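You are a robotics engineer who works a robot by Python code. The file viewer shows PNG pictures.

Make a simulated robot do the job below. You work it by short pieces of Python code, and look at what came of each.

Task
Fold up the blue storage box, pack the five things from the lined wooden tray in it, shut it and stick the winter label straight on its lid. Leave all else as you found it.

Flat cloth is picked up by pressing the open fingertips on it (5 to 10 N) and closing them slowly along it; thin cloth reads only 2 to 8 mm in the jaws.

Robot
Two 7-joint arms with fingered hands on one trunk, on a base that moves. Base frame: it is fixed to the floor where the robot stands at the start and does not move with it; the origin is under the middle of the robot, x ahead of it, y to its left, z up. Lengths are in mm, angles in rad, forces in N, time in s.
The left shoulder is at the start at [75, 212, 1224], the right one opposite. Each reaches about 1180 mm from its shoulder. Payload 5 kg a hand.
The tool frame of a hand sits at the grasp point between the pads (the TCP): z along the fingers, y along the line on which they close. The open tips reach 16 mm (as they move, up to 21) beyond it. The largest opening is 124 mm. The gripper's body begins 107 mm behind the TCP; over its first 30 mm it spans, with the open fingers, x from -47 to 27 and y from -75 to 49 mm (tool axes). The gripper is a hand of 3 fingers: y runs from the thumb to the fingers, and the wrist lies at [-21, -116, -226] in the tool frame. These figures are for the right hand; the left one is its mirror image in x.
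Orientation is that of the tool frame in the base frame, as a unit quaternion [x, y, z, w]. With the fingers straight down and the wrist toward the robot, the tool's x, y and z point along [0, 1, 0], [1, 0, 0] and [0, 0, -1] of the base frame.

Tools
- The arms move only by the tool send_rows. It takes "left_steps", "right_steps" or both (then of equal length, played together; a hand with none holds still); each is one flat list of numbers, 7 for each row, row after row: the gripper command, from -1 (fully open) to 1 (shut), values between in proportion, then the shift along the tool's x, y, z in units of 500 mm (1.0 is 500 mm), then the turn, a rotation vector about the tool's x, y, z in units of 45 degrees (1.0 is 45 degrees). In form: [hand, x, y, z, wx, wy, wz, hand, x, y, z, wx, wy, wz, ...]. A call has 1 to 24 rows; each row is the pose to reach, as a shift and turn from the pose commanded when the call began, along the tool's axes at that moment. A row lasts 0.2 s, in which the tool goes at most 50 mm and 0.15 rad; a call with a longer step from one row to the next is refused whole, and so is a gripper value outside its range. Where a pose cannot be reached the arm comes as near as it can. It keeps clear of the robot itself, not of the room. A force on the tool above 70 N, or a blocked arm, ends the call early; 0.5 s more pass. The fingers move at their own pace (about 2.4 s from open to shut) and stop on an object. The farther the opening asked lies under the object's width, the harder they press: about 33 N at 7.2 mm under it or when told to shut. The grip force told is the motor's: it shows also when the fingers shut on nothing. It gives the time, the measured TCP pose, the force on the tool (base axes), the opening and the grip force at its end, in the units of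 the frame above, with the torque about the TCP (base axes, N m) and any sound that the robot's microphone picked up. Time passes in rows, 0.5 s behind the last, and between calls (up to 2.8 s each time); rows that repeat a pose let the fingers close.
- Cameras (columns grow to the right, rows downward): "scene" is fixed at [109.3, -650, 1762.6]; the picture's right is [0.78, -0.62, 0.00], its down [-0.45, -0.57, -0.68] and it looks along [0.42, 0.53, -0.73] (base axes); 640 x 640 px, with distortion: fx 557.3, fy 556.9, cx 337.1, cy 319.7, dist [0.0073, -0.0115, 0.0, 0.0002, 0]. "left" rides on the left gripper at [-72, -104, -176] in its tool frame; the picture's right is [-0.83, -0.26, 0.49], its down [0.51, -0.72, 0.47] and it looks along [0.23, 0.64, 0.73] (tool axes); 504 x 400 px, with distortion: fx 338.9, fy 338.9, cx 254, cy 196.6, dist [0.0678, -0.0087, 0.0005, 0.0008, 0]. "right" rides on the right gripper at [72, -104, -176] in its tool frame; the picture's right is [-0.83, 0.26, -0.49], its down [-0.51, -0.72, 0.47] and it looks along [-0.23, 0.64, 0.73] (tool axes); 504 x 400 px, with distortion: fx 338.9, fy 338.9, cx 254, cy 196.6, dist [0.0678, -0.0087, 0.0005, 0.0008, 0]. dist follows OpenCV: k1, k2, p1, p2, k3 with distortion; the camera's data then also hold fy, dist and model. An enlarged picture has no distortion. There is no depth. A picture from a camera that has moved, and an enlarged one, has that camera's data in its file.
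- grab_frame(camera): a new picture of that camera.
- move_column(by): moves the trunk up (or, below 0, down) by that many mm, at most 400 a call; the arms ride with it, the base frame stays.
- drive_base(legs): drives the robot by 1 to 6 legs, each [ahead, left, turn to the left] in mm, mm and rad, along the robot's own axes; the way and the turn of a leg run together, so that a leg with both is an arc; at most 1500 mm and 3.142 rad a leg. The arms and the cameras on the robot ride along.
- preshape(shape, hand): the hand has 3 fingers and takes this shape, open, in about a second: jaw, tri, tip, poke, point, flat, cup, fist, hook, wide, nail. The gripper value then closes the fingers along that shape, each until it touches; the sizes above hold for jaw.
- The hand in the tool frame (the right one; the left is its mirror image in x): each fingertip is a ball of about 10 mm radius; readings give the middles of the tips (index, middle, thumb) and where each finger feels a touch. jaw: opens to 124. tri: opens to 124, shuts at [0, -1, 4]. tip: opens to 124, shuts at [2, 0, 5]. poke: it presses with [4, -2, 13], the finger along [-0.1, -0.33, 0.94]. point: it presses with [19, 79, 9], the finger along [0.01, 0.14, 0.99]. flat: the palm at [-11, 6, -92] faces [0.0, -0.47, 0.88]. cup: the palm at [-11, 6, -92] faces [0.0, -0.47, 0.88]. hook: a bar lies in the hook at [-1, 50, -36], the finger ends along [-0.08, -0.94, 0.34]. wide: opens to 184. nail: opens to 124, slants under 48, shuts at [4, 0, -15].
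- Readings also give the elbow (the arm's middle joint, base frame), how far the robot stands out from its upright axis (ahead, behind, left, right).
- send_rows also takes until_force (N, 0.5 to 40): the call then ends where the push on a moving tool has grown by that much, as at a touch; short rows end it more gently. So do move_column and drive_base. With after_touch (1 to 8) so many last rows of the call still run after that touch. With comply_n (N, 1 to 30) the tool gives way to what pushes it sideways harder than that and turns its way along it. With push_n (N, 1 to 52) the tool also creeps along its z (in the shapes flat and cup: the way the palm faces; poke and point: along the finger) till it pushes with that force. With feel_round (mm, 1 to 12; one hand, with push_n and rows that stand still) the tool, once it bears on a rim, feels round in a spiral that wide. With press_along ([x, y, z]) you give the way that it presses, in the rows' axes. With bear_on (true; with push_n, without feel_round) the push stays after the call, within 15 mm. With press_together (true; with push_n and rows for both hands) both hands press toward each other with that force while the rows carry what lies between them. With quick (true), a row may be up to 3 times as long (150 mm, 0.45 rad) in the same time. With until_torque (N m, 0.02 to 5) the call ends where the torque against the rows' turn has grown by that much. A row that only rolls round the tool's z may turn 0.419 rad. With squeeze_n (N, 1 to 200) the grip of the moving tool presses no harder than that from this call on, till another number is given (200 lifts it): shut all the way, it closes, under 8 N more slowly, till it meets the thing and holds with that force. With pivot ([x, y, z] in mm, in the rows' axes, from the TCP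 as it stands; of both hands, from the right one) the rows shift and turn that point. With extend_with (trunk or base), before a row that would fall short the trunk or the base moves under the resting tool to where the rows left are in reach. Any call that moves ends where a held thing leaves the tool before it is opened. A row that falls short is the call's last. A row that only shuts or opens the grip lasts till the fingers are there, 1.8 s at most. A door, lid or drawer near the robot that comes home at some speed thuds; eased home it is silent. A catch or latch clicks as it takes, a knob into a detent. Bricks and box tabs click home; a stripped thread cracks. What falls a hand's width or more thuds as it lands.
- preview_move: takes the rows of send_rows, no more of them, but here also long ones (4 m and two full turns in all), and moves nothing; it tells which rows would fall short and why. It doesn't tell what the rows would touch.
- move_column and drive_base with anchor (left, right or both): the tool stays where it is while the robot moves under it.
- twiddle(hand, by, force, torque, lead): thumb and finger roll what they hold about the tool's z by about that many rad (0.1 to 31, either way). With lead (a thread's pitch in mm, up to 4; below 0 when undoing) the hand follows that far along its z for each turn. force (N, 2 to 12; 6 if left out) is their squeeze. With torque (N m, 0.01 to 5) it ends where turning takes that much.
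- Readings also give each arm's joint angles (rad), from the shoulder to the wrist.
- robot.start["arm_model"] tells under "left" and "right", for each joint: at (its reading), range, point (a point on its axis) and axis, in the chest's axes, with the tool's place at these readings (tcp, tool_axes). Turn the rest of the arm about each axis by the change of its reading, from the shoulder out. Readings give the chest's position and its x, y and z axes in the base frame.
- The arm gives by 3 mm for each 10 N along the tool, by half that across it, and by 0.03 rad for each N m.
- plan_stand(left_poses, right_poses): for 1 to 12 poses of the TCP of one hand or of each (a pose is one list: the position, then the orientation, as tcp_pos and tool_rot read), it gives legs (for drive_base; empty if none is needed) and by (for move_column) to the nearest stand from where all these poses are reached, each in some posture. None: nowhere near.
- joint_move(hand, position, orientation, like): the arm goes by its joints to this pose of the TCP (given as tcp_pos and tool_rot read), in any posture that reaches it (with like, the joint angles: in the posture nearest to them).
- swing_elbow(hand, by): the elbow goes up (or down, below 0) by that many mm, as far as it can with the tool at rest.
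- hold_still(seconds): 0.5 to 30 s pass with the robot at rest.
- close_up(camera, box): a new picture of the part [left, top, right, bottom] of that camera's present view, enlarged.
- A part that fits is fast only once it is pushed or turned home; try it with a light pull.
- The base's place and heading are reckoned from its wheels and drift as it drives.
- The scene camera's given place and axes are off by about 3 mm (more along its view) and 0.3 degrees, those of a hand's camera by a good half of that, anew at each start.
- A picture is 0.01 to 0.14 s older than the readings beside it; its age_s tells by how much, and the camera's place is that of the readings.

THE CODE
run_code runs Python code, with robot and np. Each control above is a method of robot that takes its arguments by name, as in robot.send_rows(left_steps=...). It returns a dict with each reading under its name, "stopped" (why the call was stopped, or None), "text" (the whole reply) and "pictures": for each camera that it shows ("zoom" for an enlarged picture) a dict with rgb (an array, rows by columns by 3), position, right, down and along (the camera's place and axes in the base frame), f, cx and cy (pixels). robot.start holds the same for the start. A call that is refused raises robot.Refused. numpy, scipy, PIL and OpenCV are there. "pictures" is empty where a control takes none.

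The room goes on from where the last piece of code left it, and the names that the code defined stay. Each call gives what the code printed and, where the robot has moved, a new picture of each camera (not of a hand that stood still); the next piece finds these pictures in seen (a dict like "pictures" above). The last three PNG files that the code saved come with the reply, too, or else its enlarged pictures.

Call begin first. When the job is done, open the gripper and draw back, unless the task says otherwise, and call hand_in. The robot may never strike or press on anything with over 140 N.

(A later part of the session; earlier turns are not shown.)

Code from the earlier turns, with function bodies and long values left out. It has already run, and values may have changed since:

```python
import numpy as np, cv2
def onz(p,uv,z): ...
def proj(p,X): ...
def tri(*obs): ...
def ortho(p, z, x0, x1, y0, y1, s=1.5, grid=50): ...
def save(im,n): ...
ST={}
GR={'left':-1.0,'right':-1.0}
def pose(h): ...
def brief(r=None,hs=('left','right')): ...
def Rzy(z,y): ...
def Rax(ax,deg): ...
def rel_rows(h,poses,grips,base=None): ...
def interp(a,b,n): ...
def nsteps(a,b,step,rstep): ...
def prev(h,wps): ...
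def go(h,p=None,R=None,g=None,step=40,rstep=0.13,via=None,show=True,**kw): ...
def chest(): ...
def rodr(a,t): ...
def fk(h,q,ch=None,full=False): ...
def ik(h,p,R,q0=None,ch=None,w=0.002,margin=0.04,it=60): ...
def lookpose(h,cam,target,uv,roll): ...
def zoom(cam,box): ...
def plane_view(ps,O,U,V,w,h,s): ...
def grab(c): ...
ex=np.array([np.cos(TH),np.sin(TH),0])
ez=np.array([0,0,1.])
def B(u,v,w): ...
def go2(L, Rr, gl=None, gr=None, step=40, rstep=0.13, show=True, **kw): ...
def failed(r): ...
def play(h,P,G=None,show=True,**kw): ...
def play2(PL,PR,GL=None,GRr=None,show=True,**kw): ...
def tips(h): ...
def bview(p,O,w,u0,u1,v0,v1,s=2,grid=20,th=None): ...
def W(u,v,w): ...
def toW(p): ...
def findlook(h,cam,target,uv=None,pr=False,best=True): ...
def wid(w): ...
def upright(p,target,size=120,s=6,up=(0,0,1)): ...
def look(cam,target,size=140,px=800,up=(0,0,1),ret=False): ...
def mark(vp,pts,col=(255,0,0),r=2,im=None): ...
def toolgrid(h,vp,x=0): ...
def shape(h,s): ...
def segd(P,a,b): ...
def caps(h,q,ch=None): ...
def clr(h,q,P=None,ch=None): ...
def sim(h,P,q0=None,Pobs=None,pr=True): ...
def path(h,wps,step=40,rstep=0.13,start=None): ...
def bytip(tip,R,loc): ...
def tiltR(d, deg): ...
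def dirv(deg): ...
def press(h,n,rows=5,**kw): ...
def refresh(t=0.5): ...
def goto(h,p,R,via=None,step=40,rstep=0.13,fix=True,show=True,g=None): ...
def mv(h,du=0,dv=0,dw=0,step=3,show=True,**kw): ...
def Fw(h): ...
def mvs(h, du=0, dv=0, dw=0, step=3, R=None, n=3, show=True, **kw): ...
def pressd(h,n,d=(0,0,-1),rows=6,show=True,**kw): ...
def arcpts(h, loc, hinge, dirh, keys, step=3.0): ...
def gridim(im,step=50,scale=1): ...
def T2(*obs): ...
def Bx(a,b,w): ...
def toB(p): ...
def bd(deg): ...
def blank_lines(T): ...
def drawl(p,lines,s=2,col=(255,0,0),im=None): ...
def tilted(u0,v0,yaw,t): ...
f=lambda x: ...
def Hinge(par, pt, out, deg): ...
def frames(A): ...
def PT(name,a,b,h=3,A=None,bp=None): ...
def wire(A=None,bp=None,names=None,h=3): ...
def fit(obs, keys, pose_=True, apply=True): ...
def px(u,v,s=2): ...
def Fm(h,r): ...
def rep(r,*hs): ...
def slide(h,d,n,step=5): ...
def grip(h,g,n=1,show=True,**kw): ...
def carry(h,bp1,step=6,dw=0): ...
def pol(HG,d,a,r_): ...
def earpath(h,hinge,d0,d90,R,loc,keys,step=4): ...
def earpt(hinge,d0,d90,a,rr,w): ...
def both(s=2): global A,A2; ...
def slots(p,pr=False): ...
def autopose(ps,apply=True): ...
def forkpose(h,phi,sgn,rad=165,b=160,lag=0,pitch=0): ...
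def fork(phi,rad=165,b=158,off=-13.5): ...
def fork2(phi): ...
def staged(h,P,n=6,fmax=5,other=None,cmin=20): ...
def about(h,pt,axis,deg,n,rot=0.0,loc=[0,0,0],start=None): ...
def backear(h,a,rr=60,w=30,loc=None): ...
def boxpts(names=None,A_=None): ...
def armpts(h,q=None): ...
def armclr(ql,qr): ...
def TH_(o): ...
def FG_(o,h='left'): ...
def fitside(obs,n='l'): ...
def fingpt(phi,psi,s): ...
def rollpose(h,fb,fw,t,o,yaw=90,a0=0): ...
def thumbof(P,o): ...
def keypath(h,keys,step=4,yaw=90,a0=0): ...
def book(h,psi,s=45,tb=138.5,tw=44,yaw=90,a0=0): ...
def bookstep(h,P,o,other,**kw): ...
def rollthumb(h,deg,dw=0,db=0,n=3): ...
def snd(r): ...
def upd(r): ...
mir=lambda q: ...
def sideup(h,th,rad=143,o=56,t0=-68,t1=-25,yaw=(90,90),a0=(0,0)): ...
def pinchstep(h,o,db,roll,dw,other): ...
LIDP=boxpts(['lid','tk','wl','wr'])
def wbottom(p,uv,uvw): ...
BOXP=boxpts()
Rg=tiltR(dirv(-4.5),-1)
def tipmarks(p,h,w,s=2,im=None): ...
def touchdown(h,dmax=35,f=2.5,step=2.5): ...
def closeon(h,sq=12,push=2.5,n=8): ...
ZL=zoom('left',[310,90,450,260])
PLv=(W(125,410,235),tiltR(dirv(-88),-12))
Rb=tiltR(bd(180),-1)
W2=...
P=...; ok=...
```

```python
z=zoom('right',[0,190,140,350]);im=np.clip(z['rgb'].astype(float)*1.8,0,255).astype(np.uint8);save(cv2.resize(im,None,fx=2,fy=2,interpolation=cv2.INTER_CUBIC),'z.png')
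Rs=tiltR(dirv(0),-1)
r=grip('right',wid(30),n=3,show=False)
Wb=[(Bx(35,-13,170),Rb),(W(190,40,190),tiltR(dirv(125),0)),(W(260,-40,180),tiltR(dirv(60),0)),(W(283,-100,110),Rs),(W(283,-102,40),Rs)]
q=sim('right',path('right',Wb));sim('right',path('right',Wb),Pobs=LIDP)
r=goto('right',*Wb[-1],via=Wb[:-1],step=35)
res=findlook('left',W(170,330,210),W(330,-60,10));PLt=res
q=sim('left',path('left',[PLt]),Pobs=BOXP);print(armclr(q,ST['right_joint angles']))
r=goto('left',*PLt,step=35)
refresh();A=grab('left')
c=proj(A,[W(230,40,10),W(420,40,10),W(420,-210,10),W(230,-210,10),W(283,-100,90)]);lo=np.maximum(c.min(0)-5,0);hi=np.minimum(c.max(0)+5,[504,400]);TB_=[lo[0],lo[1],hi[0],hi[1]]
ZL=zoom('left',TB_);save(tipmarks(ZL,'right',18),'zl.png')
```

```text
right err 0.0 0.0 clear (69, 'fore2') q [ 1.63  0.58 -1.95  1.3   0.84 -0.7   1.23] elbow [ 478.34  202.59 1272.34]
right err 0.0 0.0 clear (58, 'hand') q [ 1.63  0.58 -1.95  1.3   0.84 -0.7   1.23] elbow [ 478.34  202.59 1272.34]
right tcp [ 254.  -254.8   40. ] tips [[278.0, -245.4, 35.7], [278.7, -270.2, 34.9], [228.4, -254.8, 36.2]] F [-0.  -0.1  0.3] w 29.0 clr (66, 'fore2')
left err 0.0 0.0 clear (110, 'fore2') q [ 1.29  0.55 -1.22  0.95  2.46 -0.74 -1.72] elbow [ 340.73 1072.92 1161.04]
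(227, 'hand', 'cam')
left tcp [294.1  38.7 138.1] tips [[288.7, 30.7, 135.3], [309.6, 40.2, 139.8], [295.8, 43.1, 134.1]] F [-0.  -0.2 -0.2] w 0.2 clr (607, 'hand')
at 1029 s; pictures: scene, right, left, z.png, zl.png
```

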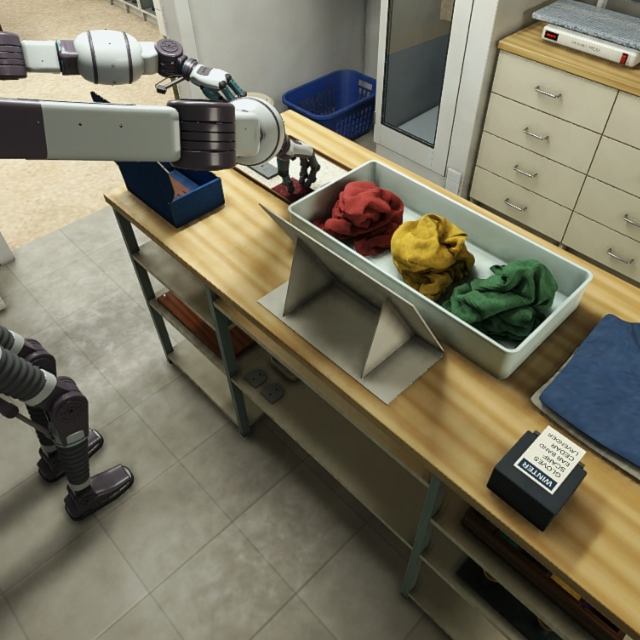

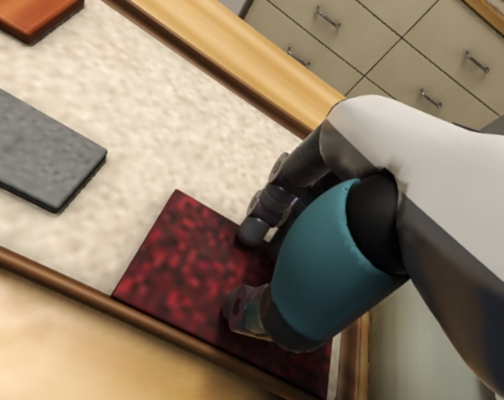

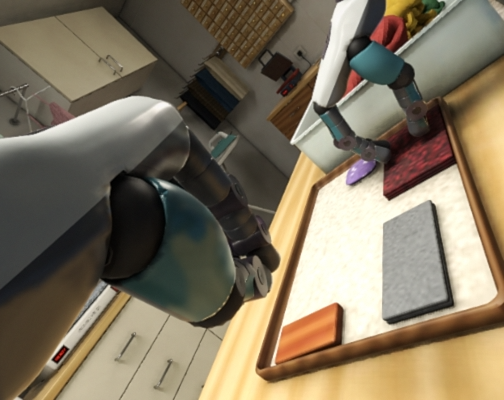

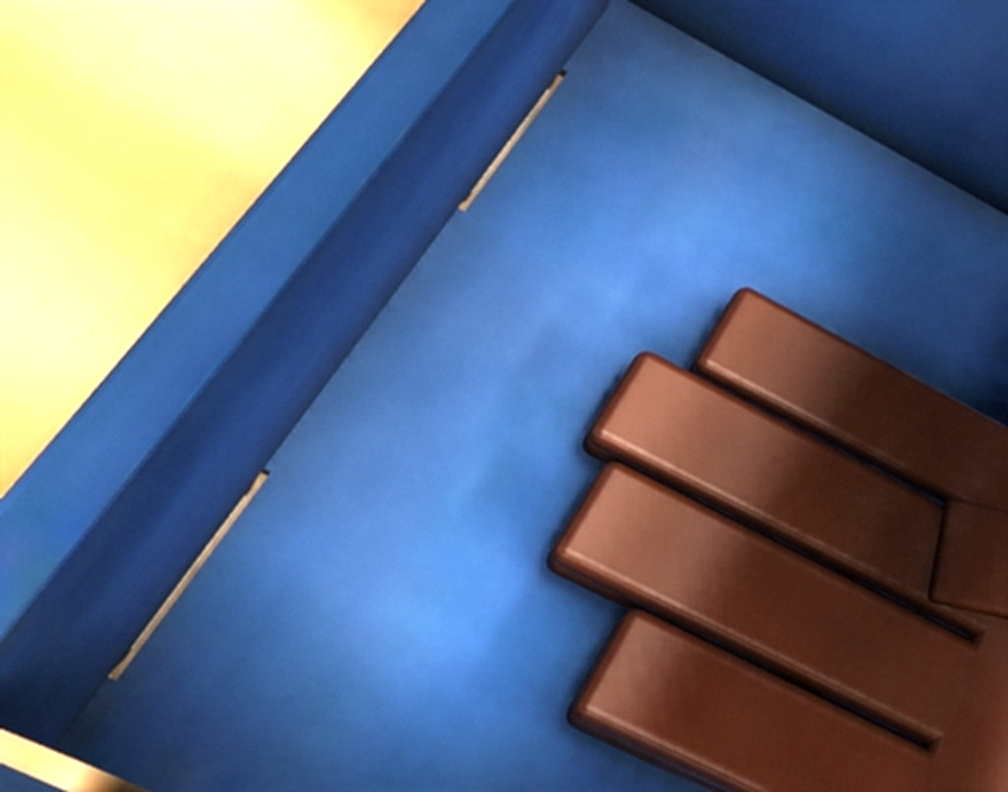

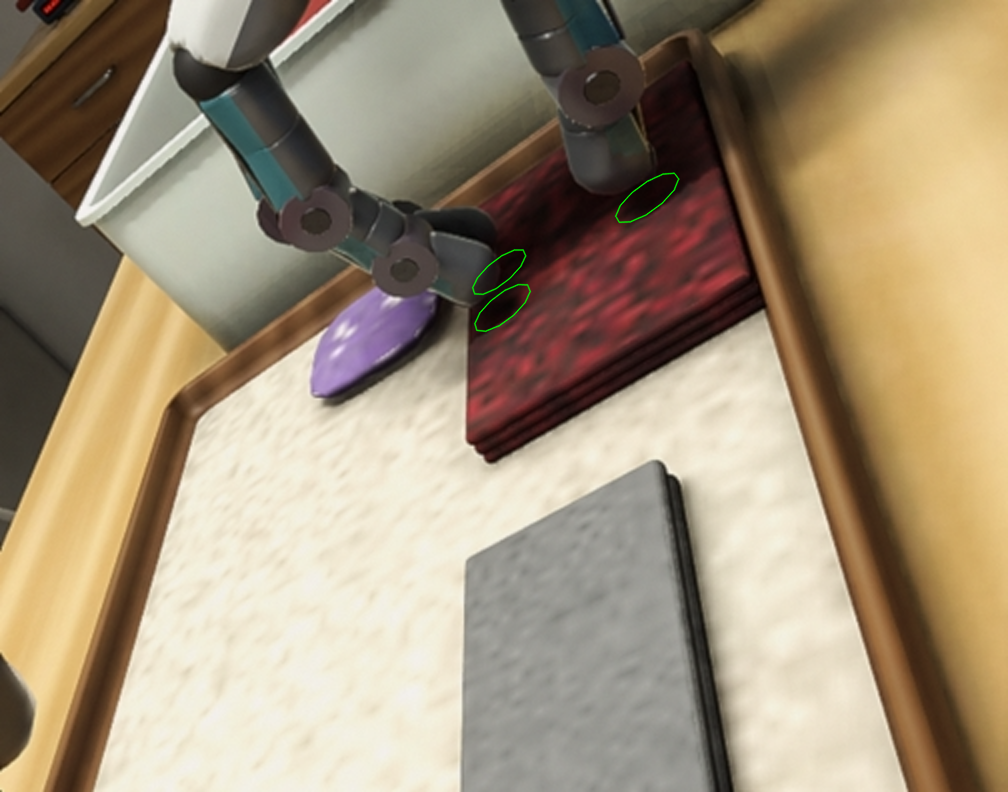

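```python
r=touchdown('right',14,f=2.0,step=1.5)
r=slide('right',B(26,20,0),3.0,step=2.5)
print(toW(tips('right')).round(1))
r=mvs('right',dw=35,step=8,show=False)
ZL=zoom('left',TB_);save(tipmarks(ZL,'right',18),'zl.png')
```

```text
touch stopped in row 8 (right hand): the force on the tool changed [[307.8, -93.5, 29.4], [308.7, -118.3, 28.6], [258.3, -103.5, 29.9]] None [ 0.1 -0.3 -0.2]
  > right_touch: [-, -, [5.2, -29.1, 17.1]]
right tcp [ 282.3 -235.5   33.2] tips [[306.2, -226.1, 28.9], [306.9, -250.9, 28.1], [256.3, -234.8, 28.8]] F [-0.9 -0.4  3.6] w 27.7 clr (83, 'fore2')
[[334.8 -74.1  28.9]
 [335.7 -98.9  28.1]
 [285.  -83.2  28.8]]
at 1037 s; pictures: scene, right, zl.png
```

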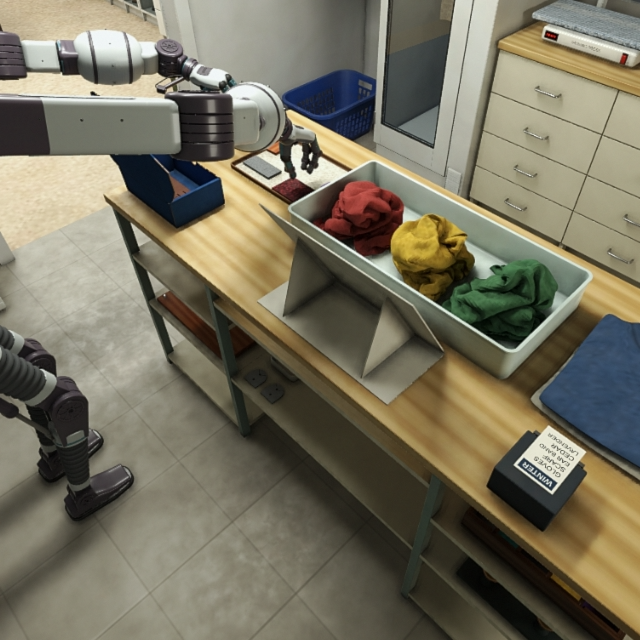

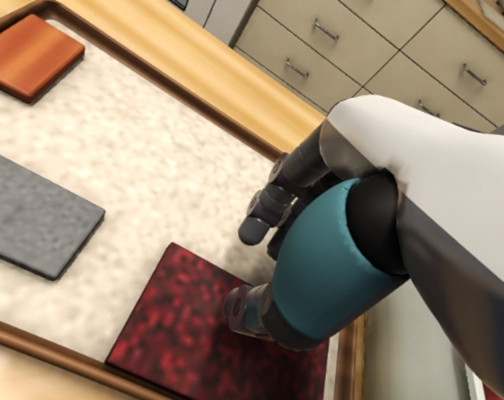

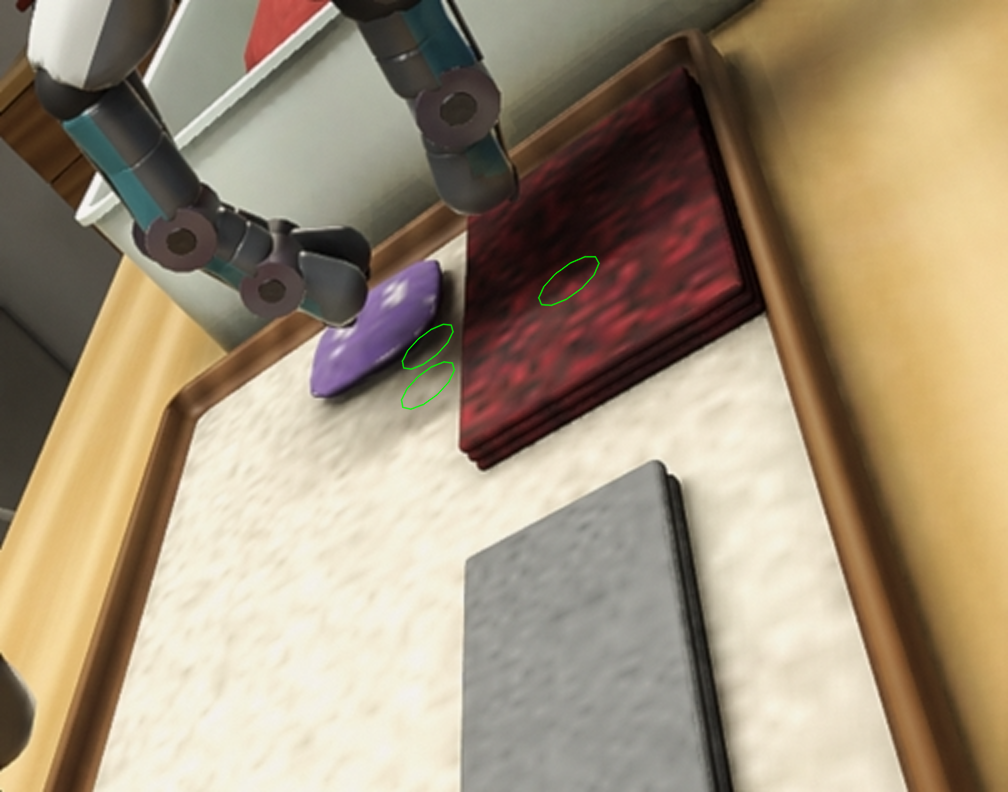

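```python
Rw=tiltR(dirv(90),0)
Wb=[(W(300,-90,130),Rs),(W(290,-95,130),tiltR(dirv(45),0)),(W(286,-95,130),Rw)]
q=sim('right',path('right',Wb));sim('right',path('right',Wb+[(W(286,-103,15),Rw)]));print(armclr(ST['left_joint angles'],q))
r=goto('right',*Wb[-1],via=Wb[:-1],step=30)
r=shape('right','wide')
WIDE={}
for g in (-1,-0.85,-0.7,-0.55,-0.4):
    r=grip('right',g,n=3,show=False);p,R=pose('right');WIDE[g]=(tips('right')-p)@R;print(g,ST['right_grip_width'],WIDE[g].round(1).tolist())
r=grip('right',-0.75,n=3)
refresh();A2=grab('right');A=grab('left')
save(gridim(tipmarks(A2,'right',18)),'b.png')
ZL=zoom('left',[290,40,480,260]);save(gridim(tipmarks(ZL,'right',18)),'zl.png')
```

```text
right err 0.1 0.0 clear (92, 'fore2') q [ 1.55  0.43 -1.51  0.7   2.12 -1.25 -1.47] elbow [ 496.37  275.64 1247.53]
right err 0.2 0.001 clear (87, 'fore1') q [ 1.44  0.2  -1.48  0.21  2.16 -1.29 -1.77] elbow [ 493.65  382.08 1190.97]
(230, 'hand', 'hand')
right tcp [ 257.7 -247.9  128.5] tips [[248.4, -224.0, 123.7], [273.2, -223.3, 123.1], [257.0, -273.9, 124.6]] F [-0.2 -0.1  0.2] w 28.5 clr (108, 'fore1')
-1 183.7 [[8.1, 100.7, -19.7], [-15.8, 102.4, -17.3], [-0.3, -102.6, -20.2]]
-0.85 169.7 [[8.3, 94.7, -12.2], [-16.3, 95.7, -11.6], [0.1, -96.5, -13.1]]
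-0.7 154.1 [[7.5, 86.3, -6.1], [-14.9, 87.5, -5.5], [0.2, -87.0, -6.3]]
-0.55 143.6 [[8.4, 79.2, -1.5], [-14.7, 81.1, -1.7], [-0.2, -80.4, -3.1]]
-0.4 128.4 [[8.0, 73.8, 3.4], [-15.7, 74.2, 3.3], [-0.4, -75.1, 0.9]]
right tcp [ 257.8 -247.5  128.4] tips [[251.5, -157.6, 136.6], [274.2, -158.2, 135.0], [256.3, -335.2, 135.6]] F [-0.2  0.1 -0.1] w 156.6 clr (109, 'fore1')
  gf 0.0
at 1050 s; pictures: scene, right, b.png, zl.png
```

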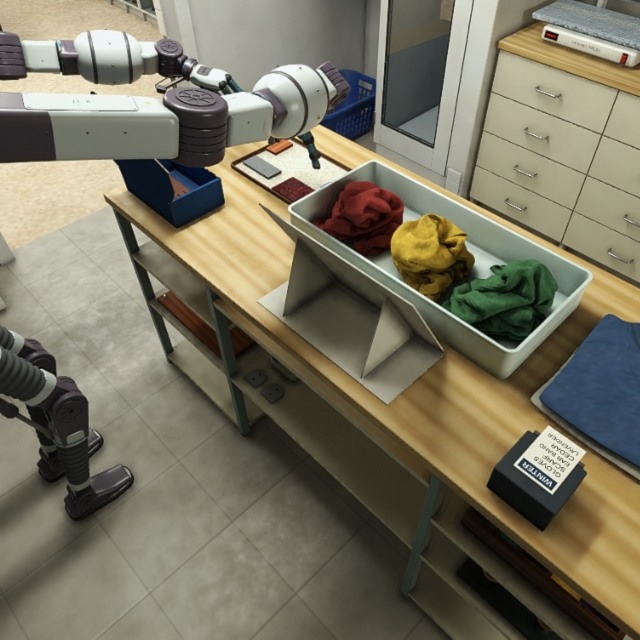

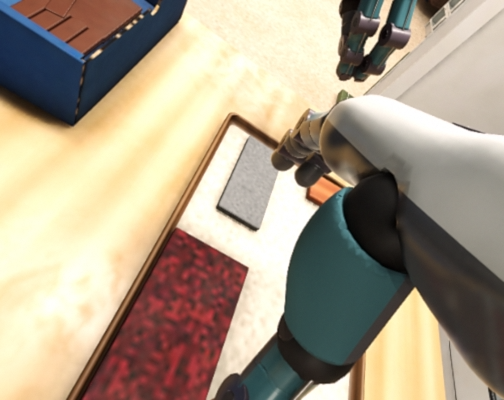

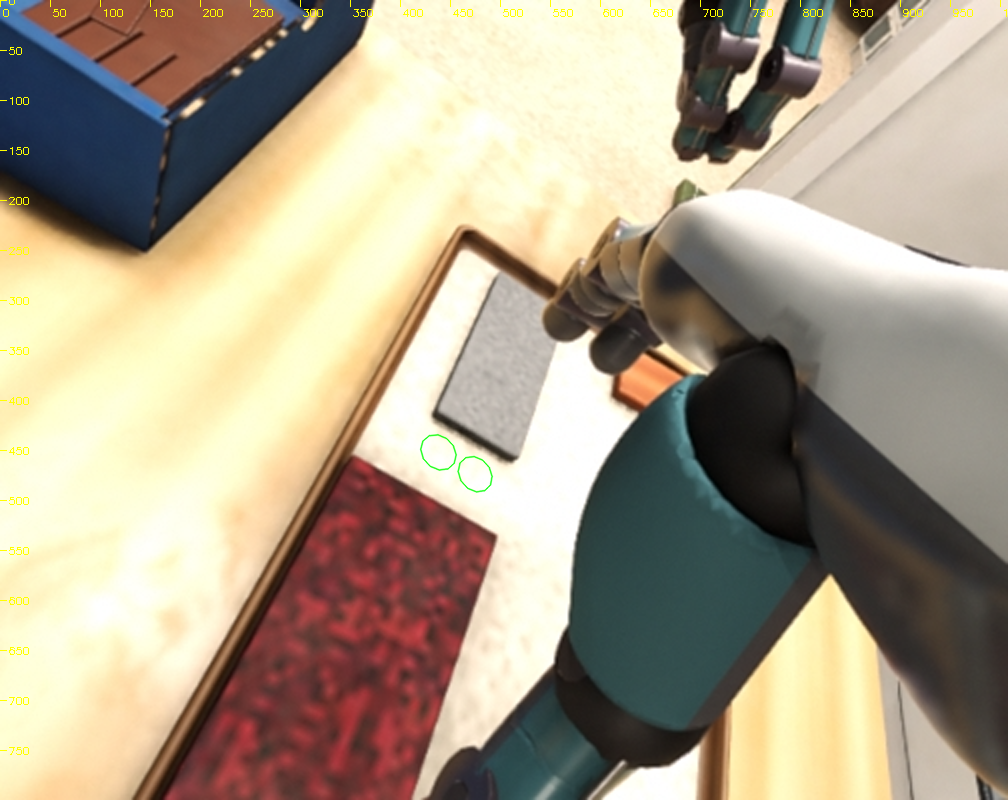

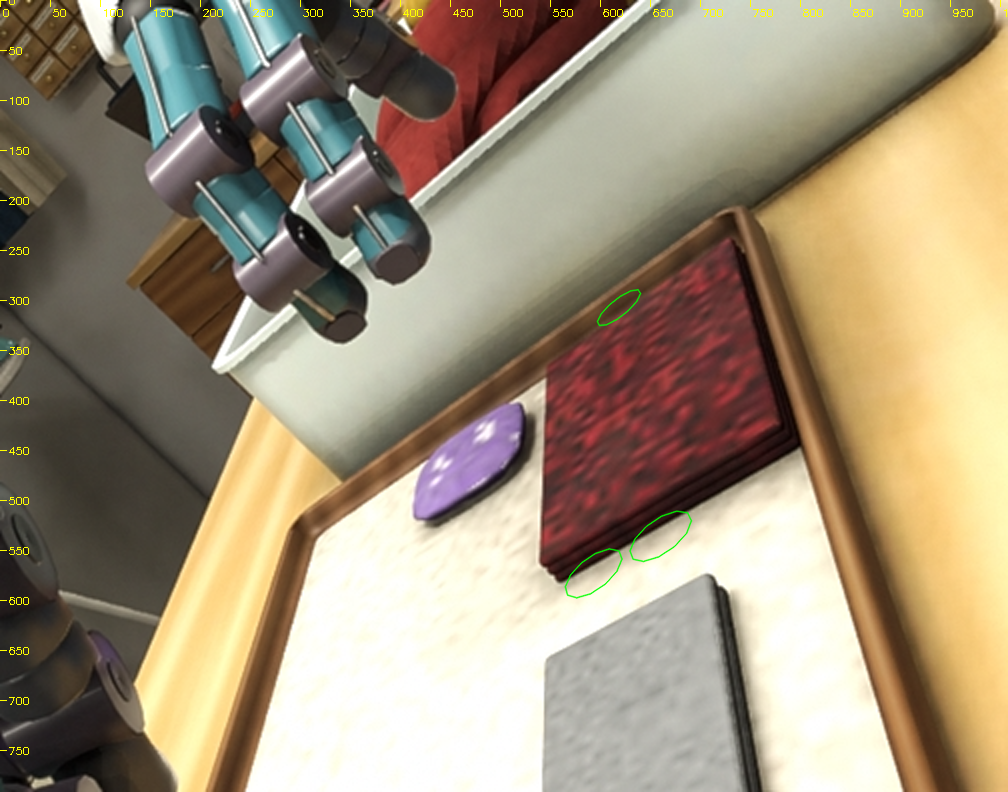

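```python
S=grab('scene')
X,e=tri((ZL,px(214,368)),(S,(369,160.5)));print('tub far-left top',toW(X).round(1),e);wt=toW(X)[2]
for uv in ((214,368),(430,185),(640,3)): print('rim',toW(onz(ZL,px(*uv),800+wt)).round(1))
for uv in ((345,482),(750,205),(985,50)): print('foot',toW(onz(ZL,px(*uv),800)).round(1))
print('scarf L cam',[toW(onz(ZL,px(*uv),818.5)).round(1) for uv in ((781,425),(541,563),(546,366),(731,239))])
print('scarf R cam',[toW(onz(A2,px(*uv),818.5)).round(1) for uv in ((353,456),(497,536))])
print('rim right inner/outer',[toW(onz(ZL,px(*uv),817.5)).round(1) for uv in ((298,518),(735,207))])
print('band R cam',[toW(onz(A2,px(*uv),816)).round(1) for uv in ((436,412),(516,454),(499,274))])
```

```text
tub far-left top [ 458.  -227.6  102.3] [2.1, 2.1]
rim [ 452.1 -218.8  102.3]
rim [ 315.2 -212.4  102.3]
rim [ 214.6 -213.6  102.3]
foot [ 464.1 -254.5    0. ]
foot [ 233.4 -241.2    0. ]
foot [ 142.6 -230.8    0. ]
scarf L cam [array([239. , -26.1,  18.5]), array([320.8, -27.7,  18.5]), array([ 320.3, -174.6,   18.5]), array([ 237.6, -172.4,   18.5])]
scarf R cam [array([241.9, -32.5,  18.5]), array([324.5, -32.8,  18.5])]
rim right inner/outer [array([ 471.1, -202.9,   17.5]), array([ 233.3, -201.5,   17.5])]
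band R cam [array([270.3,  16.6,  16. ]), array([321.3,  19.6,  16. ]), array([270.8, 138.8,  16. ])]
at 1050 s; pictures: none, as the robot has not moved
```

```python
r=upd(robot.drive_base(legs=[[70,0,0]],anchor='both'));print(r['stopped'],ST['robot x, y, heading'],ST['right_joint angles'],ST['left_joint angles'])
print(toW(pose('right')[0]),clr('right',ST['right_joint angles']),clr('right',ST['right_joint angles'],LIDP),clr('left',ST['left_joint angles'],LIDP))
q=sim('right',path('right',[(W(279,-102,12),Rw)]))
r=goto('right',W(279,-100,125),Rw,step=8,show=False)
r,ok=staged('right',path('right',[(W(279,-100,32),Rw)],step=8),n=6,fmax=2.5)
print(toW(tips('right')).round(1))
refresh();A2=grab('right');A=grab('left')
save(gridim(tipmarks(A2,'right',18)),'b.png')
ZL=zoom('left',[340,60,480,210]);save(gridim(tipmarks(ZL,'right',18)),'zl.png')
```

```text
None [63.5, 604.7, 0.118] [1.529, 0.63, -1.527, 1.1, 2.059, -1.131, -1.288] [1.216, 0.703, -1.222, 1.267, 2.4, -0.604, -1.62]
[285.16 -96.96 128.6 ] (106, 'fore1') (298, 'fore2') (139, 'fore2')
right err 0.0 0.0 clear (35, 'fore1') q [ 1.39  0.56 -1.52  0.95  2.07 -1.05 -1.45] elbow [ 528.18  218.82 1189.35]
6 / 12 F [-0.3  0.2 -0.3] []  76
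12 / 12 F [ 0.1  0.1 -0.1] []  43
[[ 271.   -11.1   39.7]
 [ 293.7  -11.5   38.1]
 [ 277.8 -188.7   37.9]]
at 1057 s; pictures: scene, right, b.png, zl.png
```

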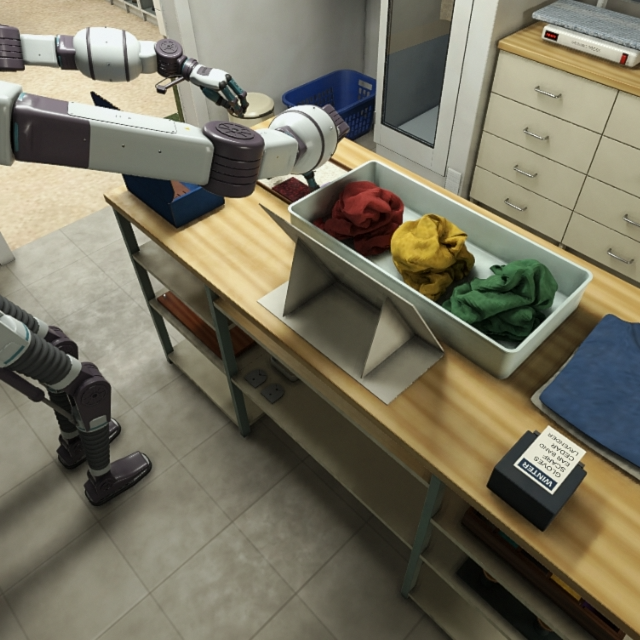

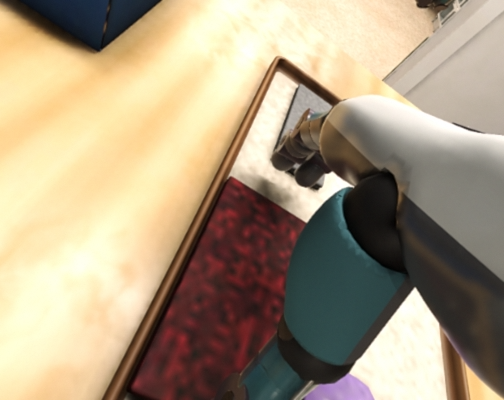

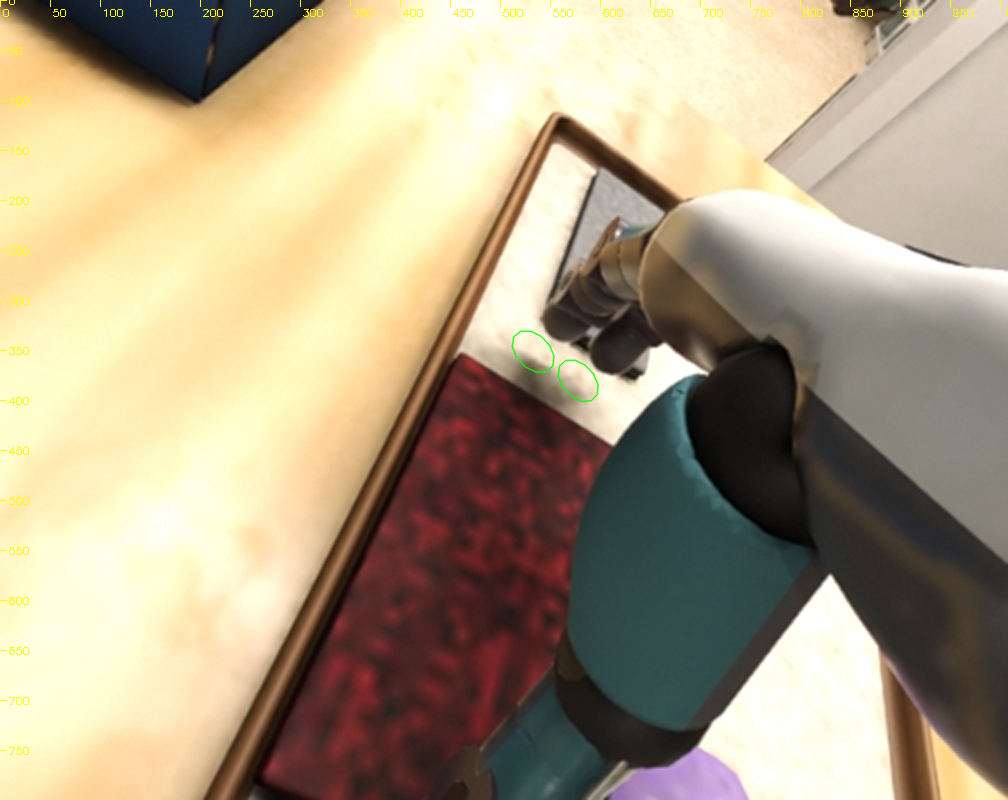

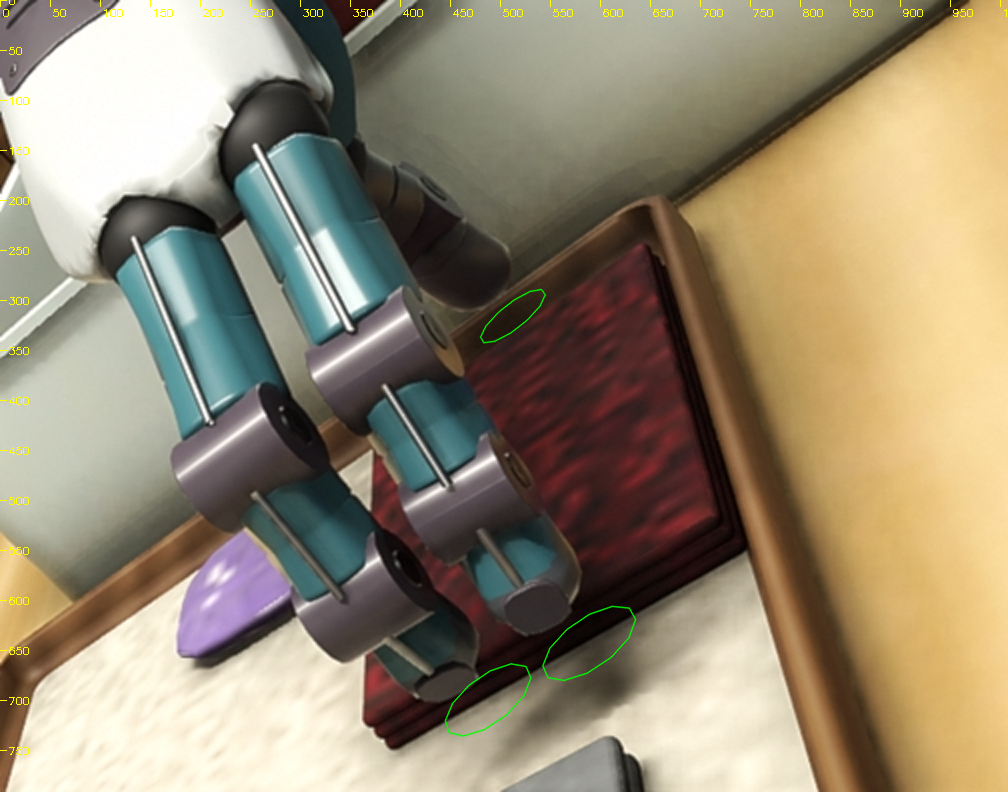

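```python
print('scarf R cam',[toW(onz(A2,px(*uv),818.5)).round(1) for uv in ((464,353),(611,445),(259,778))])
r=upd(robot.swing_elbow(hand='right',by=50));print(r['stopped'],ST['right_elbow'],clr('right',ST['right_joint angles']))
r=goto('right',W(279,-103,24),Rw,step=4)
r=touchdown('right',18,f=2.0,step=1.5)
print(clr('right',ST['right_joint angles']))
ZL=zoom('left',[340,60,480,210]);save(gridim(tipmarks(ZL,'right',18)),'zl.png')
```

```text
scarf R cam [array([245.2, -32.4,  18.5]), array([314.8, -33.3,  18.5]), array([ 242. , -179. ,   18.5])]
None [550.4, 219.9, 1246.1] (94, 'fore1')
right tcp [ 250.1 -254.    24.2] tips [[243.7, -164.1, 32.8], [266.4, -164.7, 31.2], [248.6, -340.5, 30.8]] F [ 0.  -0.  -0.3] w 156.6 clr (88, 'fore1')
touch stopped in row 12 (right hand): the force on the tool change [[273.0, -13.9, 17.1], [295.7, -14.3, 15.4], [280.4, -194.3, 16.7]] [None, [-11.9, 93.8, 3.1], None] [ 0.2 -0.1  0.5]
(76, 'fore1')
at 1063 s; pictures: scene, right, zl.png
```

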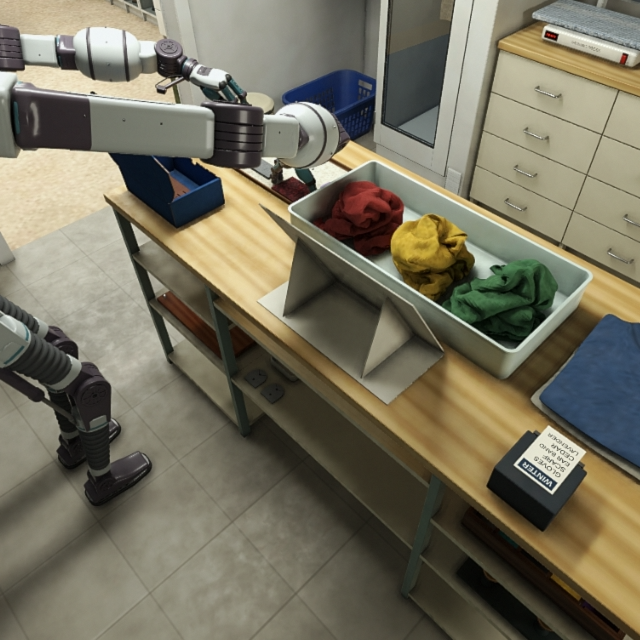

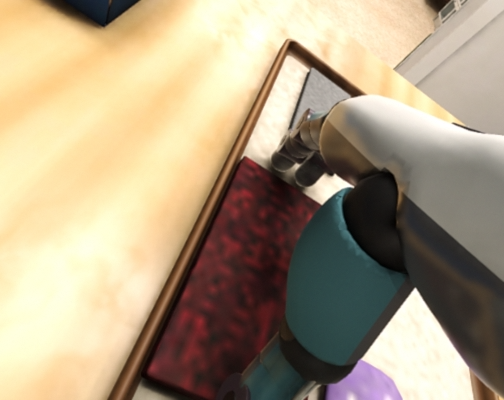

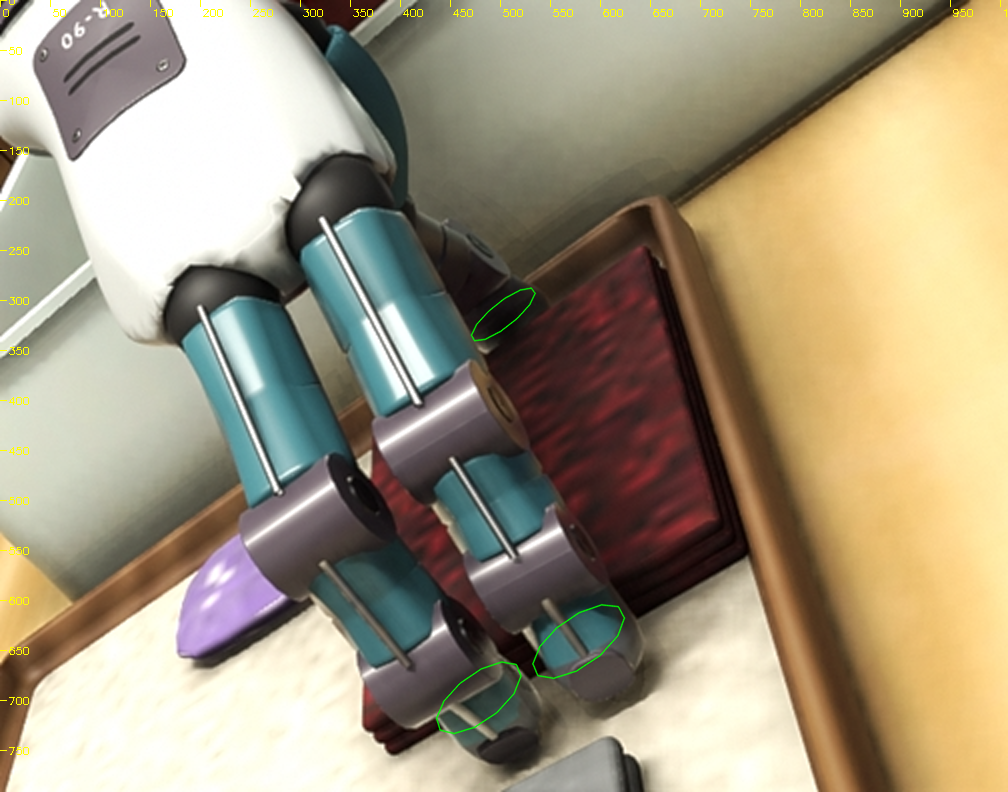

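```python
r=closeon('right',14,push=2.0,n=8)
p,R=pose('right')
r,ok=staged('right',path('right',[(p+ez*14+ex*3,R),(p+ez*35+B(6,8,0),R)],step=4),n=5,fmax=4)
print(ST['right_grip_width'],ST['right_grip_force'])
ZL=zoom('left',[340,60,480,210]);save(cv2.resize(ZL['rgb'],None,fx=2,fy=2),'zl.png')
```

```text
closed w 143.6 gf 6.0 [[271.8, -25.1, 19.5], [294.7, -27.0, 15.5], [278.3, -189.3, 22.7]] [[7.5, 69.6, 1.2], [-14.2, 73.7, 7.0], [0.2, -80.6, 1.2]] [-0.2  2.3  6. ]
5 / 10 F [-0.7 -0.2  0.3] []  89
halt stopped in row 6 (right hand): the held thing left the tool; the commanded pose is now the measured one
122.8 5.1
at 1068 s; pictures: scene, right, zl.png
```

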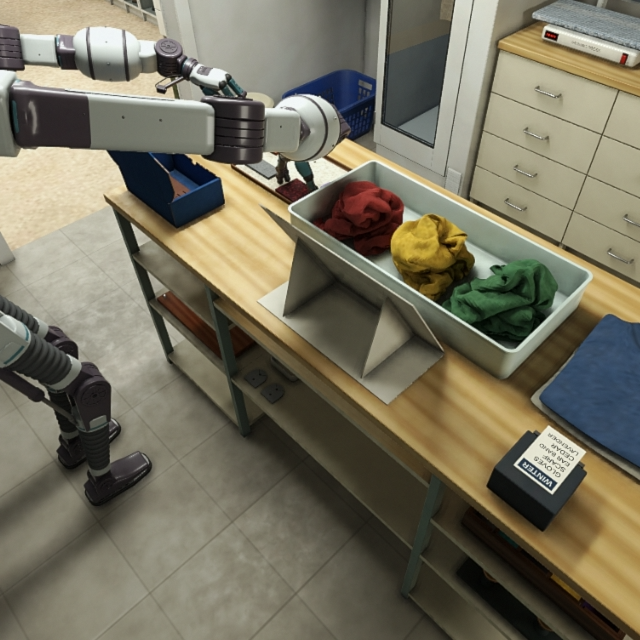

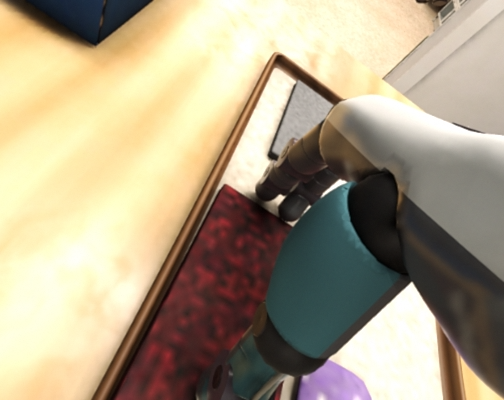

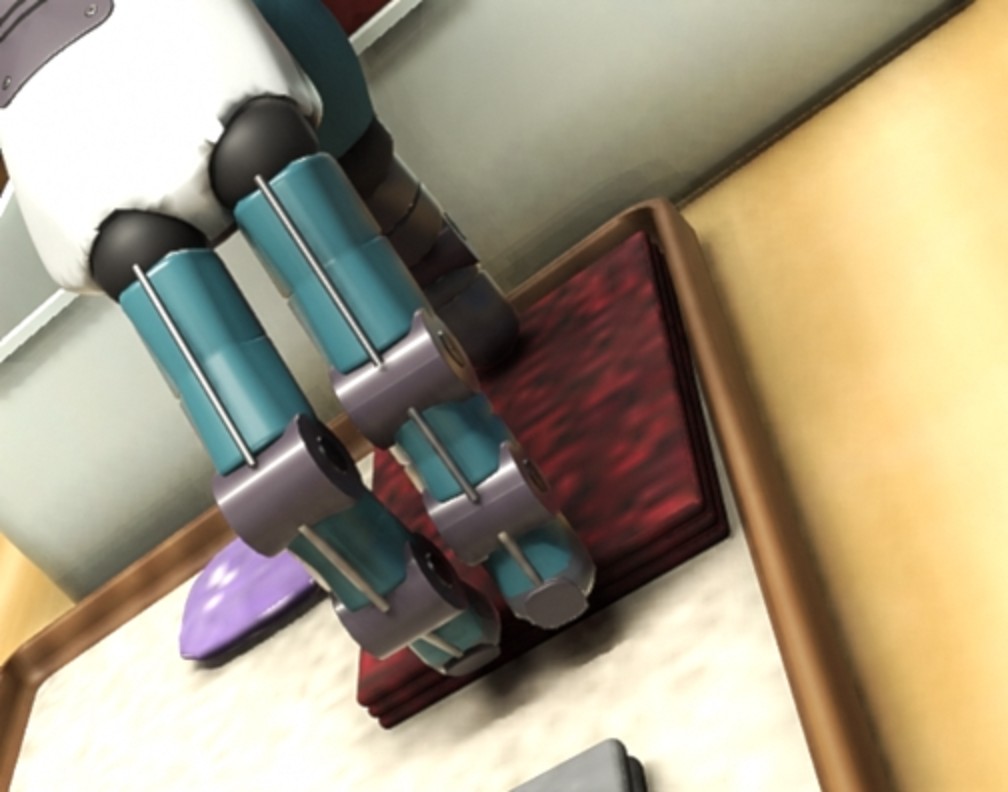

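```python
r=grip('right',-0.45,n=2)
r=mvs('right',dv=25,dw=35,step=8,n=1,show=False)
Rd=tiltR(dirv(90),-7)
TW=np.array([0,-102.6,-20.2])
Pd=bytip(W(284,-108,55),Rd,TW)
q=sim('right',path('right',[Pd,bytip(W(284,-108,28),Rd,TW),bytip(W(312,-85,28),Rd,TW)]));print(armclr(ST['left_joint angles'],q))
r=goto('right',Pd[0]+ez*15,Rd,step=15,show=False)
r=grip('right',-1,n=4)
print(toW(tips('right')).round(1))
refresh();A2=grab('right')
save(gridim(tipmarks(A2,'right',18)),'b.png')
ZL=zoom('left',[340,60,480,210]);save(gridim(tipmarks(ZL,'right',18)),'zl.png')
```

```text
right tcp [ 253.5 -254.9   29.2] tips [[245.9, -179.9, 27.4], [268.8, -179.0, 27.9], [253.0, -331.5, 30.1]] F [-0.3  0.1  0.5] w 135.4 clr (89, 'fore1')
  gf 0.0
right err 0.1 0.0 clear (78, 'fore1') q [ 1.48  0.36 -1.74  0.78  2.42 -0.98 -1.56] elbow [ 562.86  311.99 1205.88]
(156, 'hand', 'hand')
right tcp [ 256.7 -155.6   60.9] tips [[248.0, -57.7, 91.4], [273.9, -57.9, 91.6], [255.9, -260.4, 67.5]] F [ 0.  -0.1  0.1] w 184.1 clr (101, 'fore1')
  gf 0.1
[[ 275.    93.7   91.4]
 [ 300.9   93.8   91.6]
 [ 284.8 -108.9   67.5]]
at 1075 s; pictures: scene, right, b.png, zl.png
```

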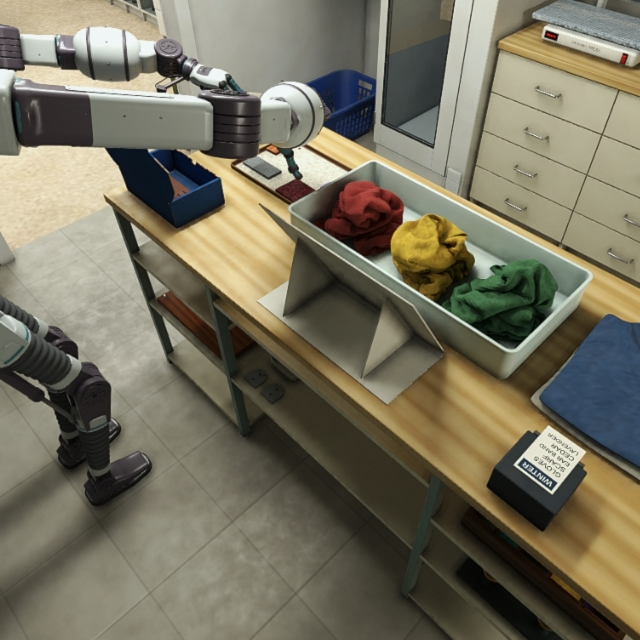

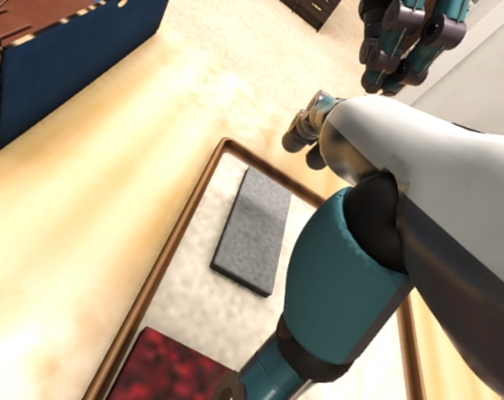

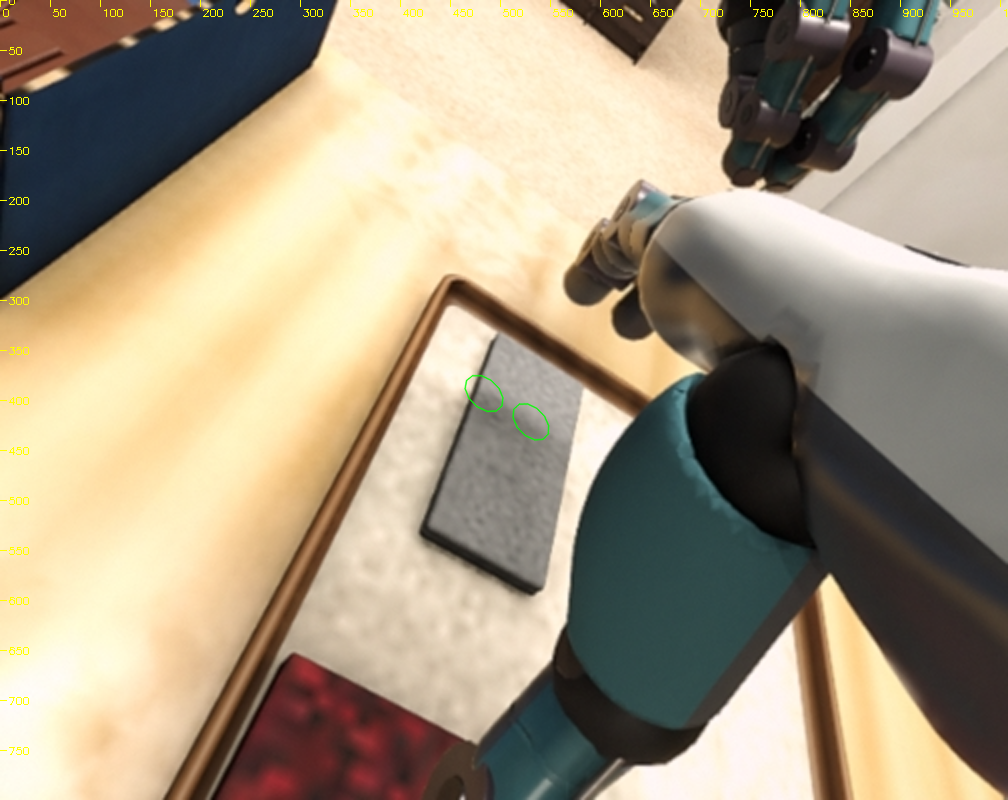

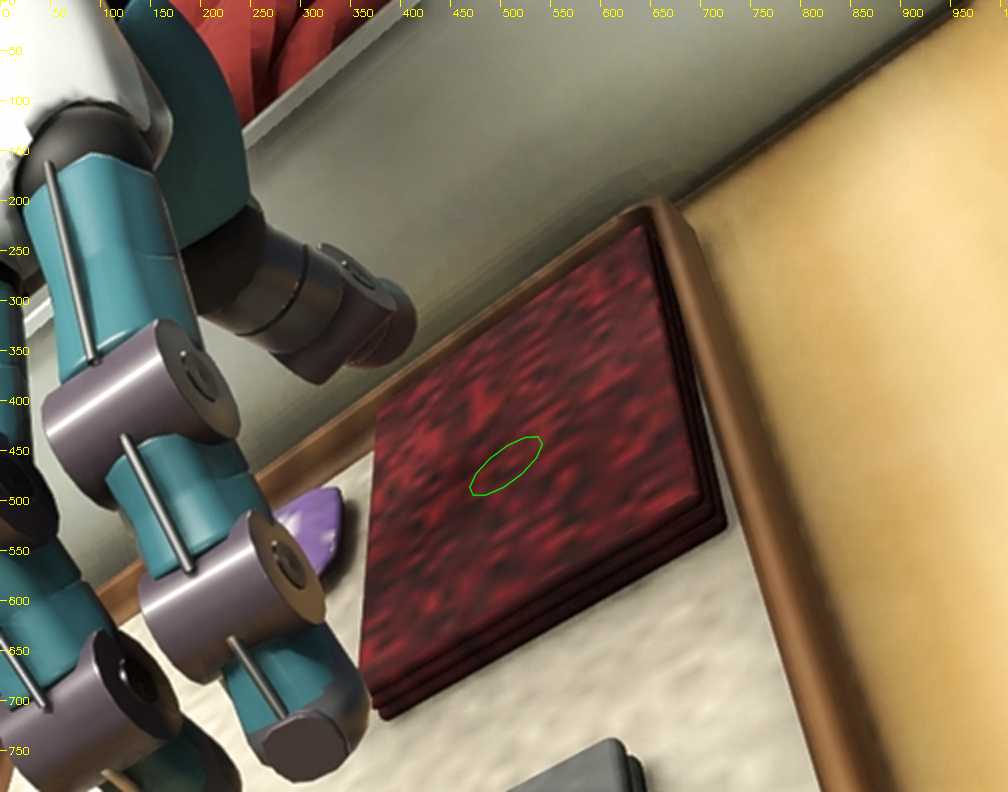

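```python
r=goto('right',*bytip(W(283,-111,40),Rd,TW),step=8,show=False)
r=touchdown('right',16,f=2.0,step=1.5)
r=slide('right',B(26,26,0),3.0,step=2.5)
print(toW(tips('right')).round(1))
r=mvs('right',dw=45,step=8,show=False)
ZL=zoom('left',[340,60,480,210]);save(gridim(tipmarks(ZL,'right',18)),'zl.png')
```

```text
touch stopped in row 11 (right hand): the force on the tool change [[273.5, 91.4, 50.1], [299.4, 91.4, 50.3], [282.6, -111.6, 25.6]] [None, None, [-0.2, -105.5, -10.1]] [0.8 1.2 1.2]
  > right_touch: [-, -, [2.0, -104.8, -11.1]]
right tcp [ 280.4 -133.5   16.8] tips [[272.4, -35.6, 47.4], [298.2, -35.8, 47.4], [277.4, -239.0, 24.2]] F [-0.8 -1.   2.5] w 184.1 clr (99, 'fore1')
[[299.1 116.1  47.4]
 [325.  116.1  47.4]
 [306.1 -87.3  24.2]]
at 1085 s; pictures: scene, right, zl.png
```

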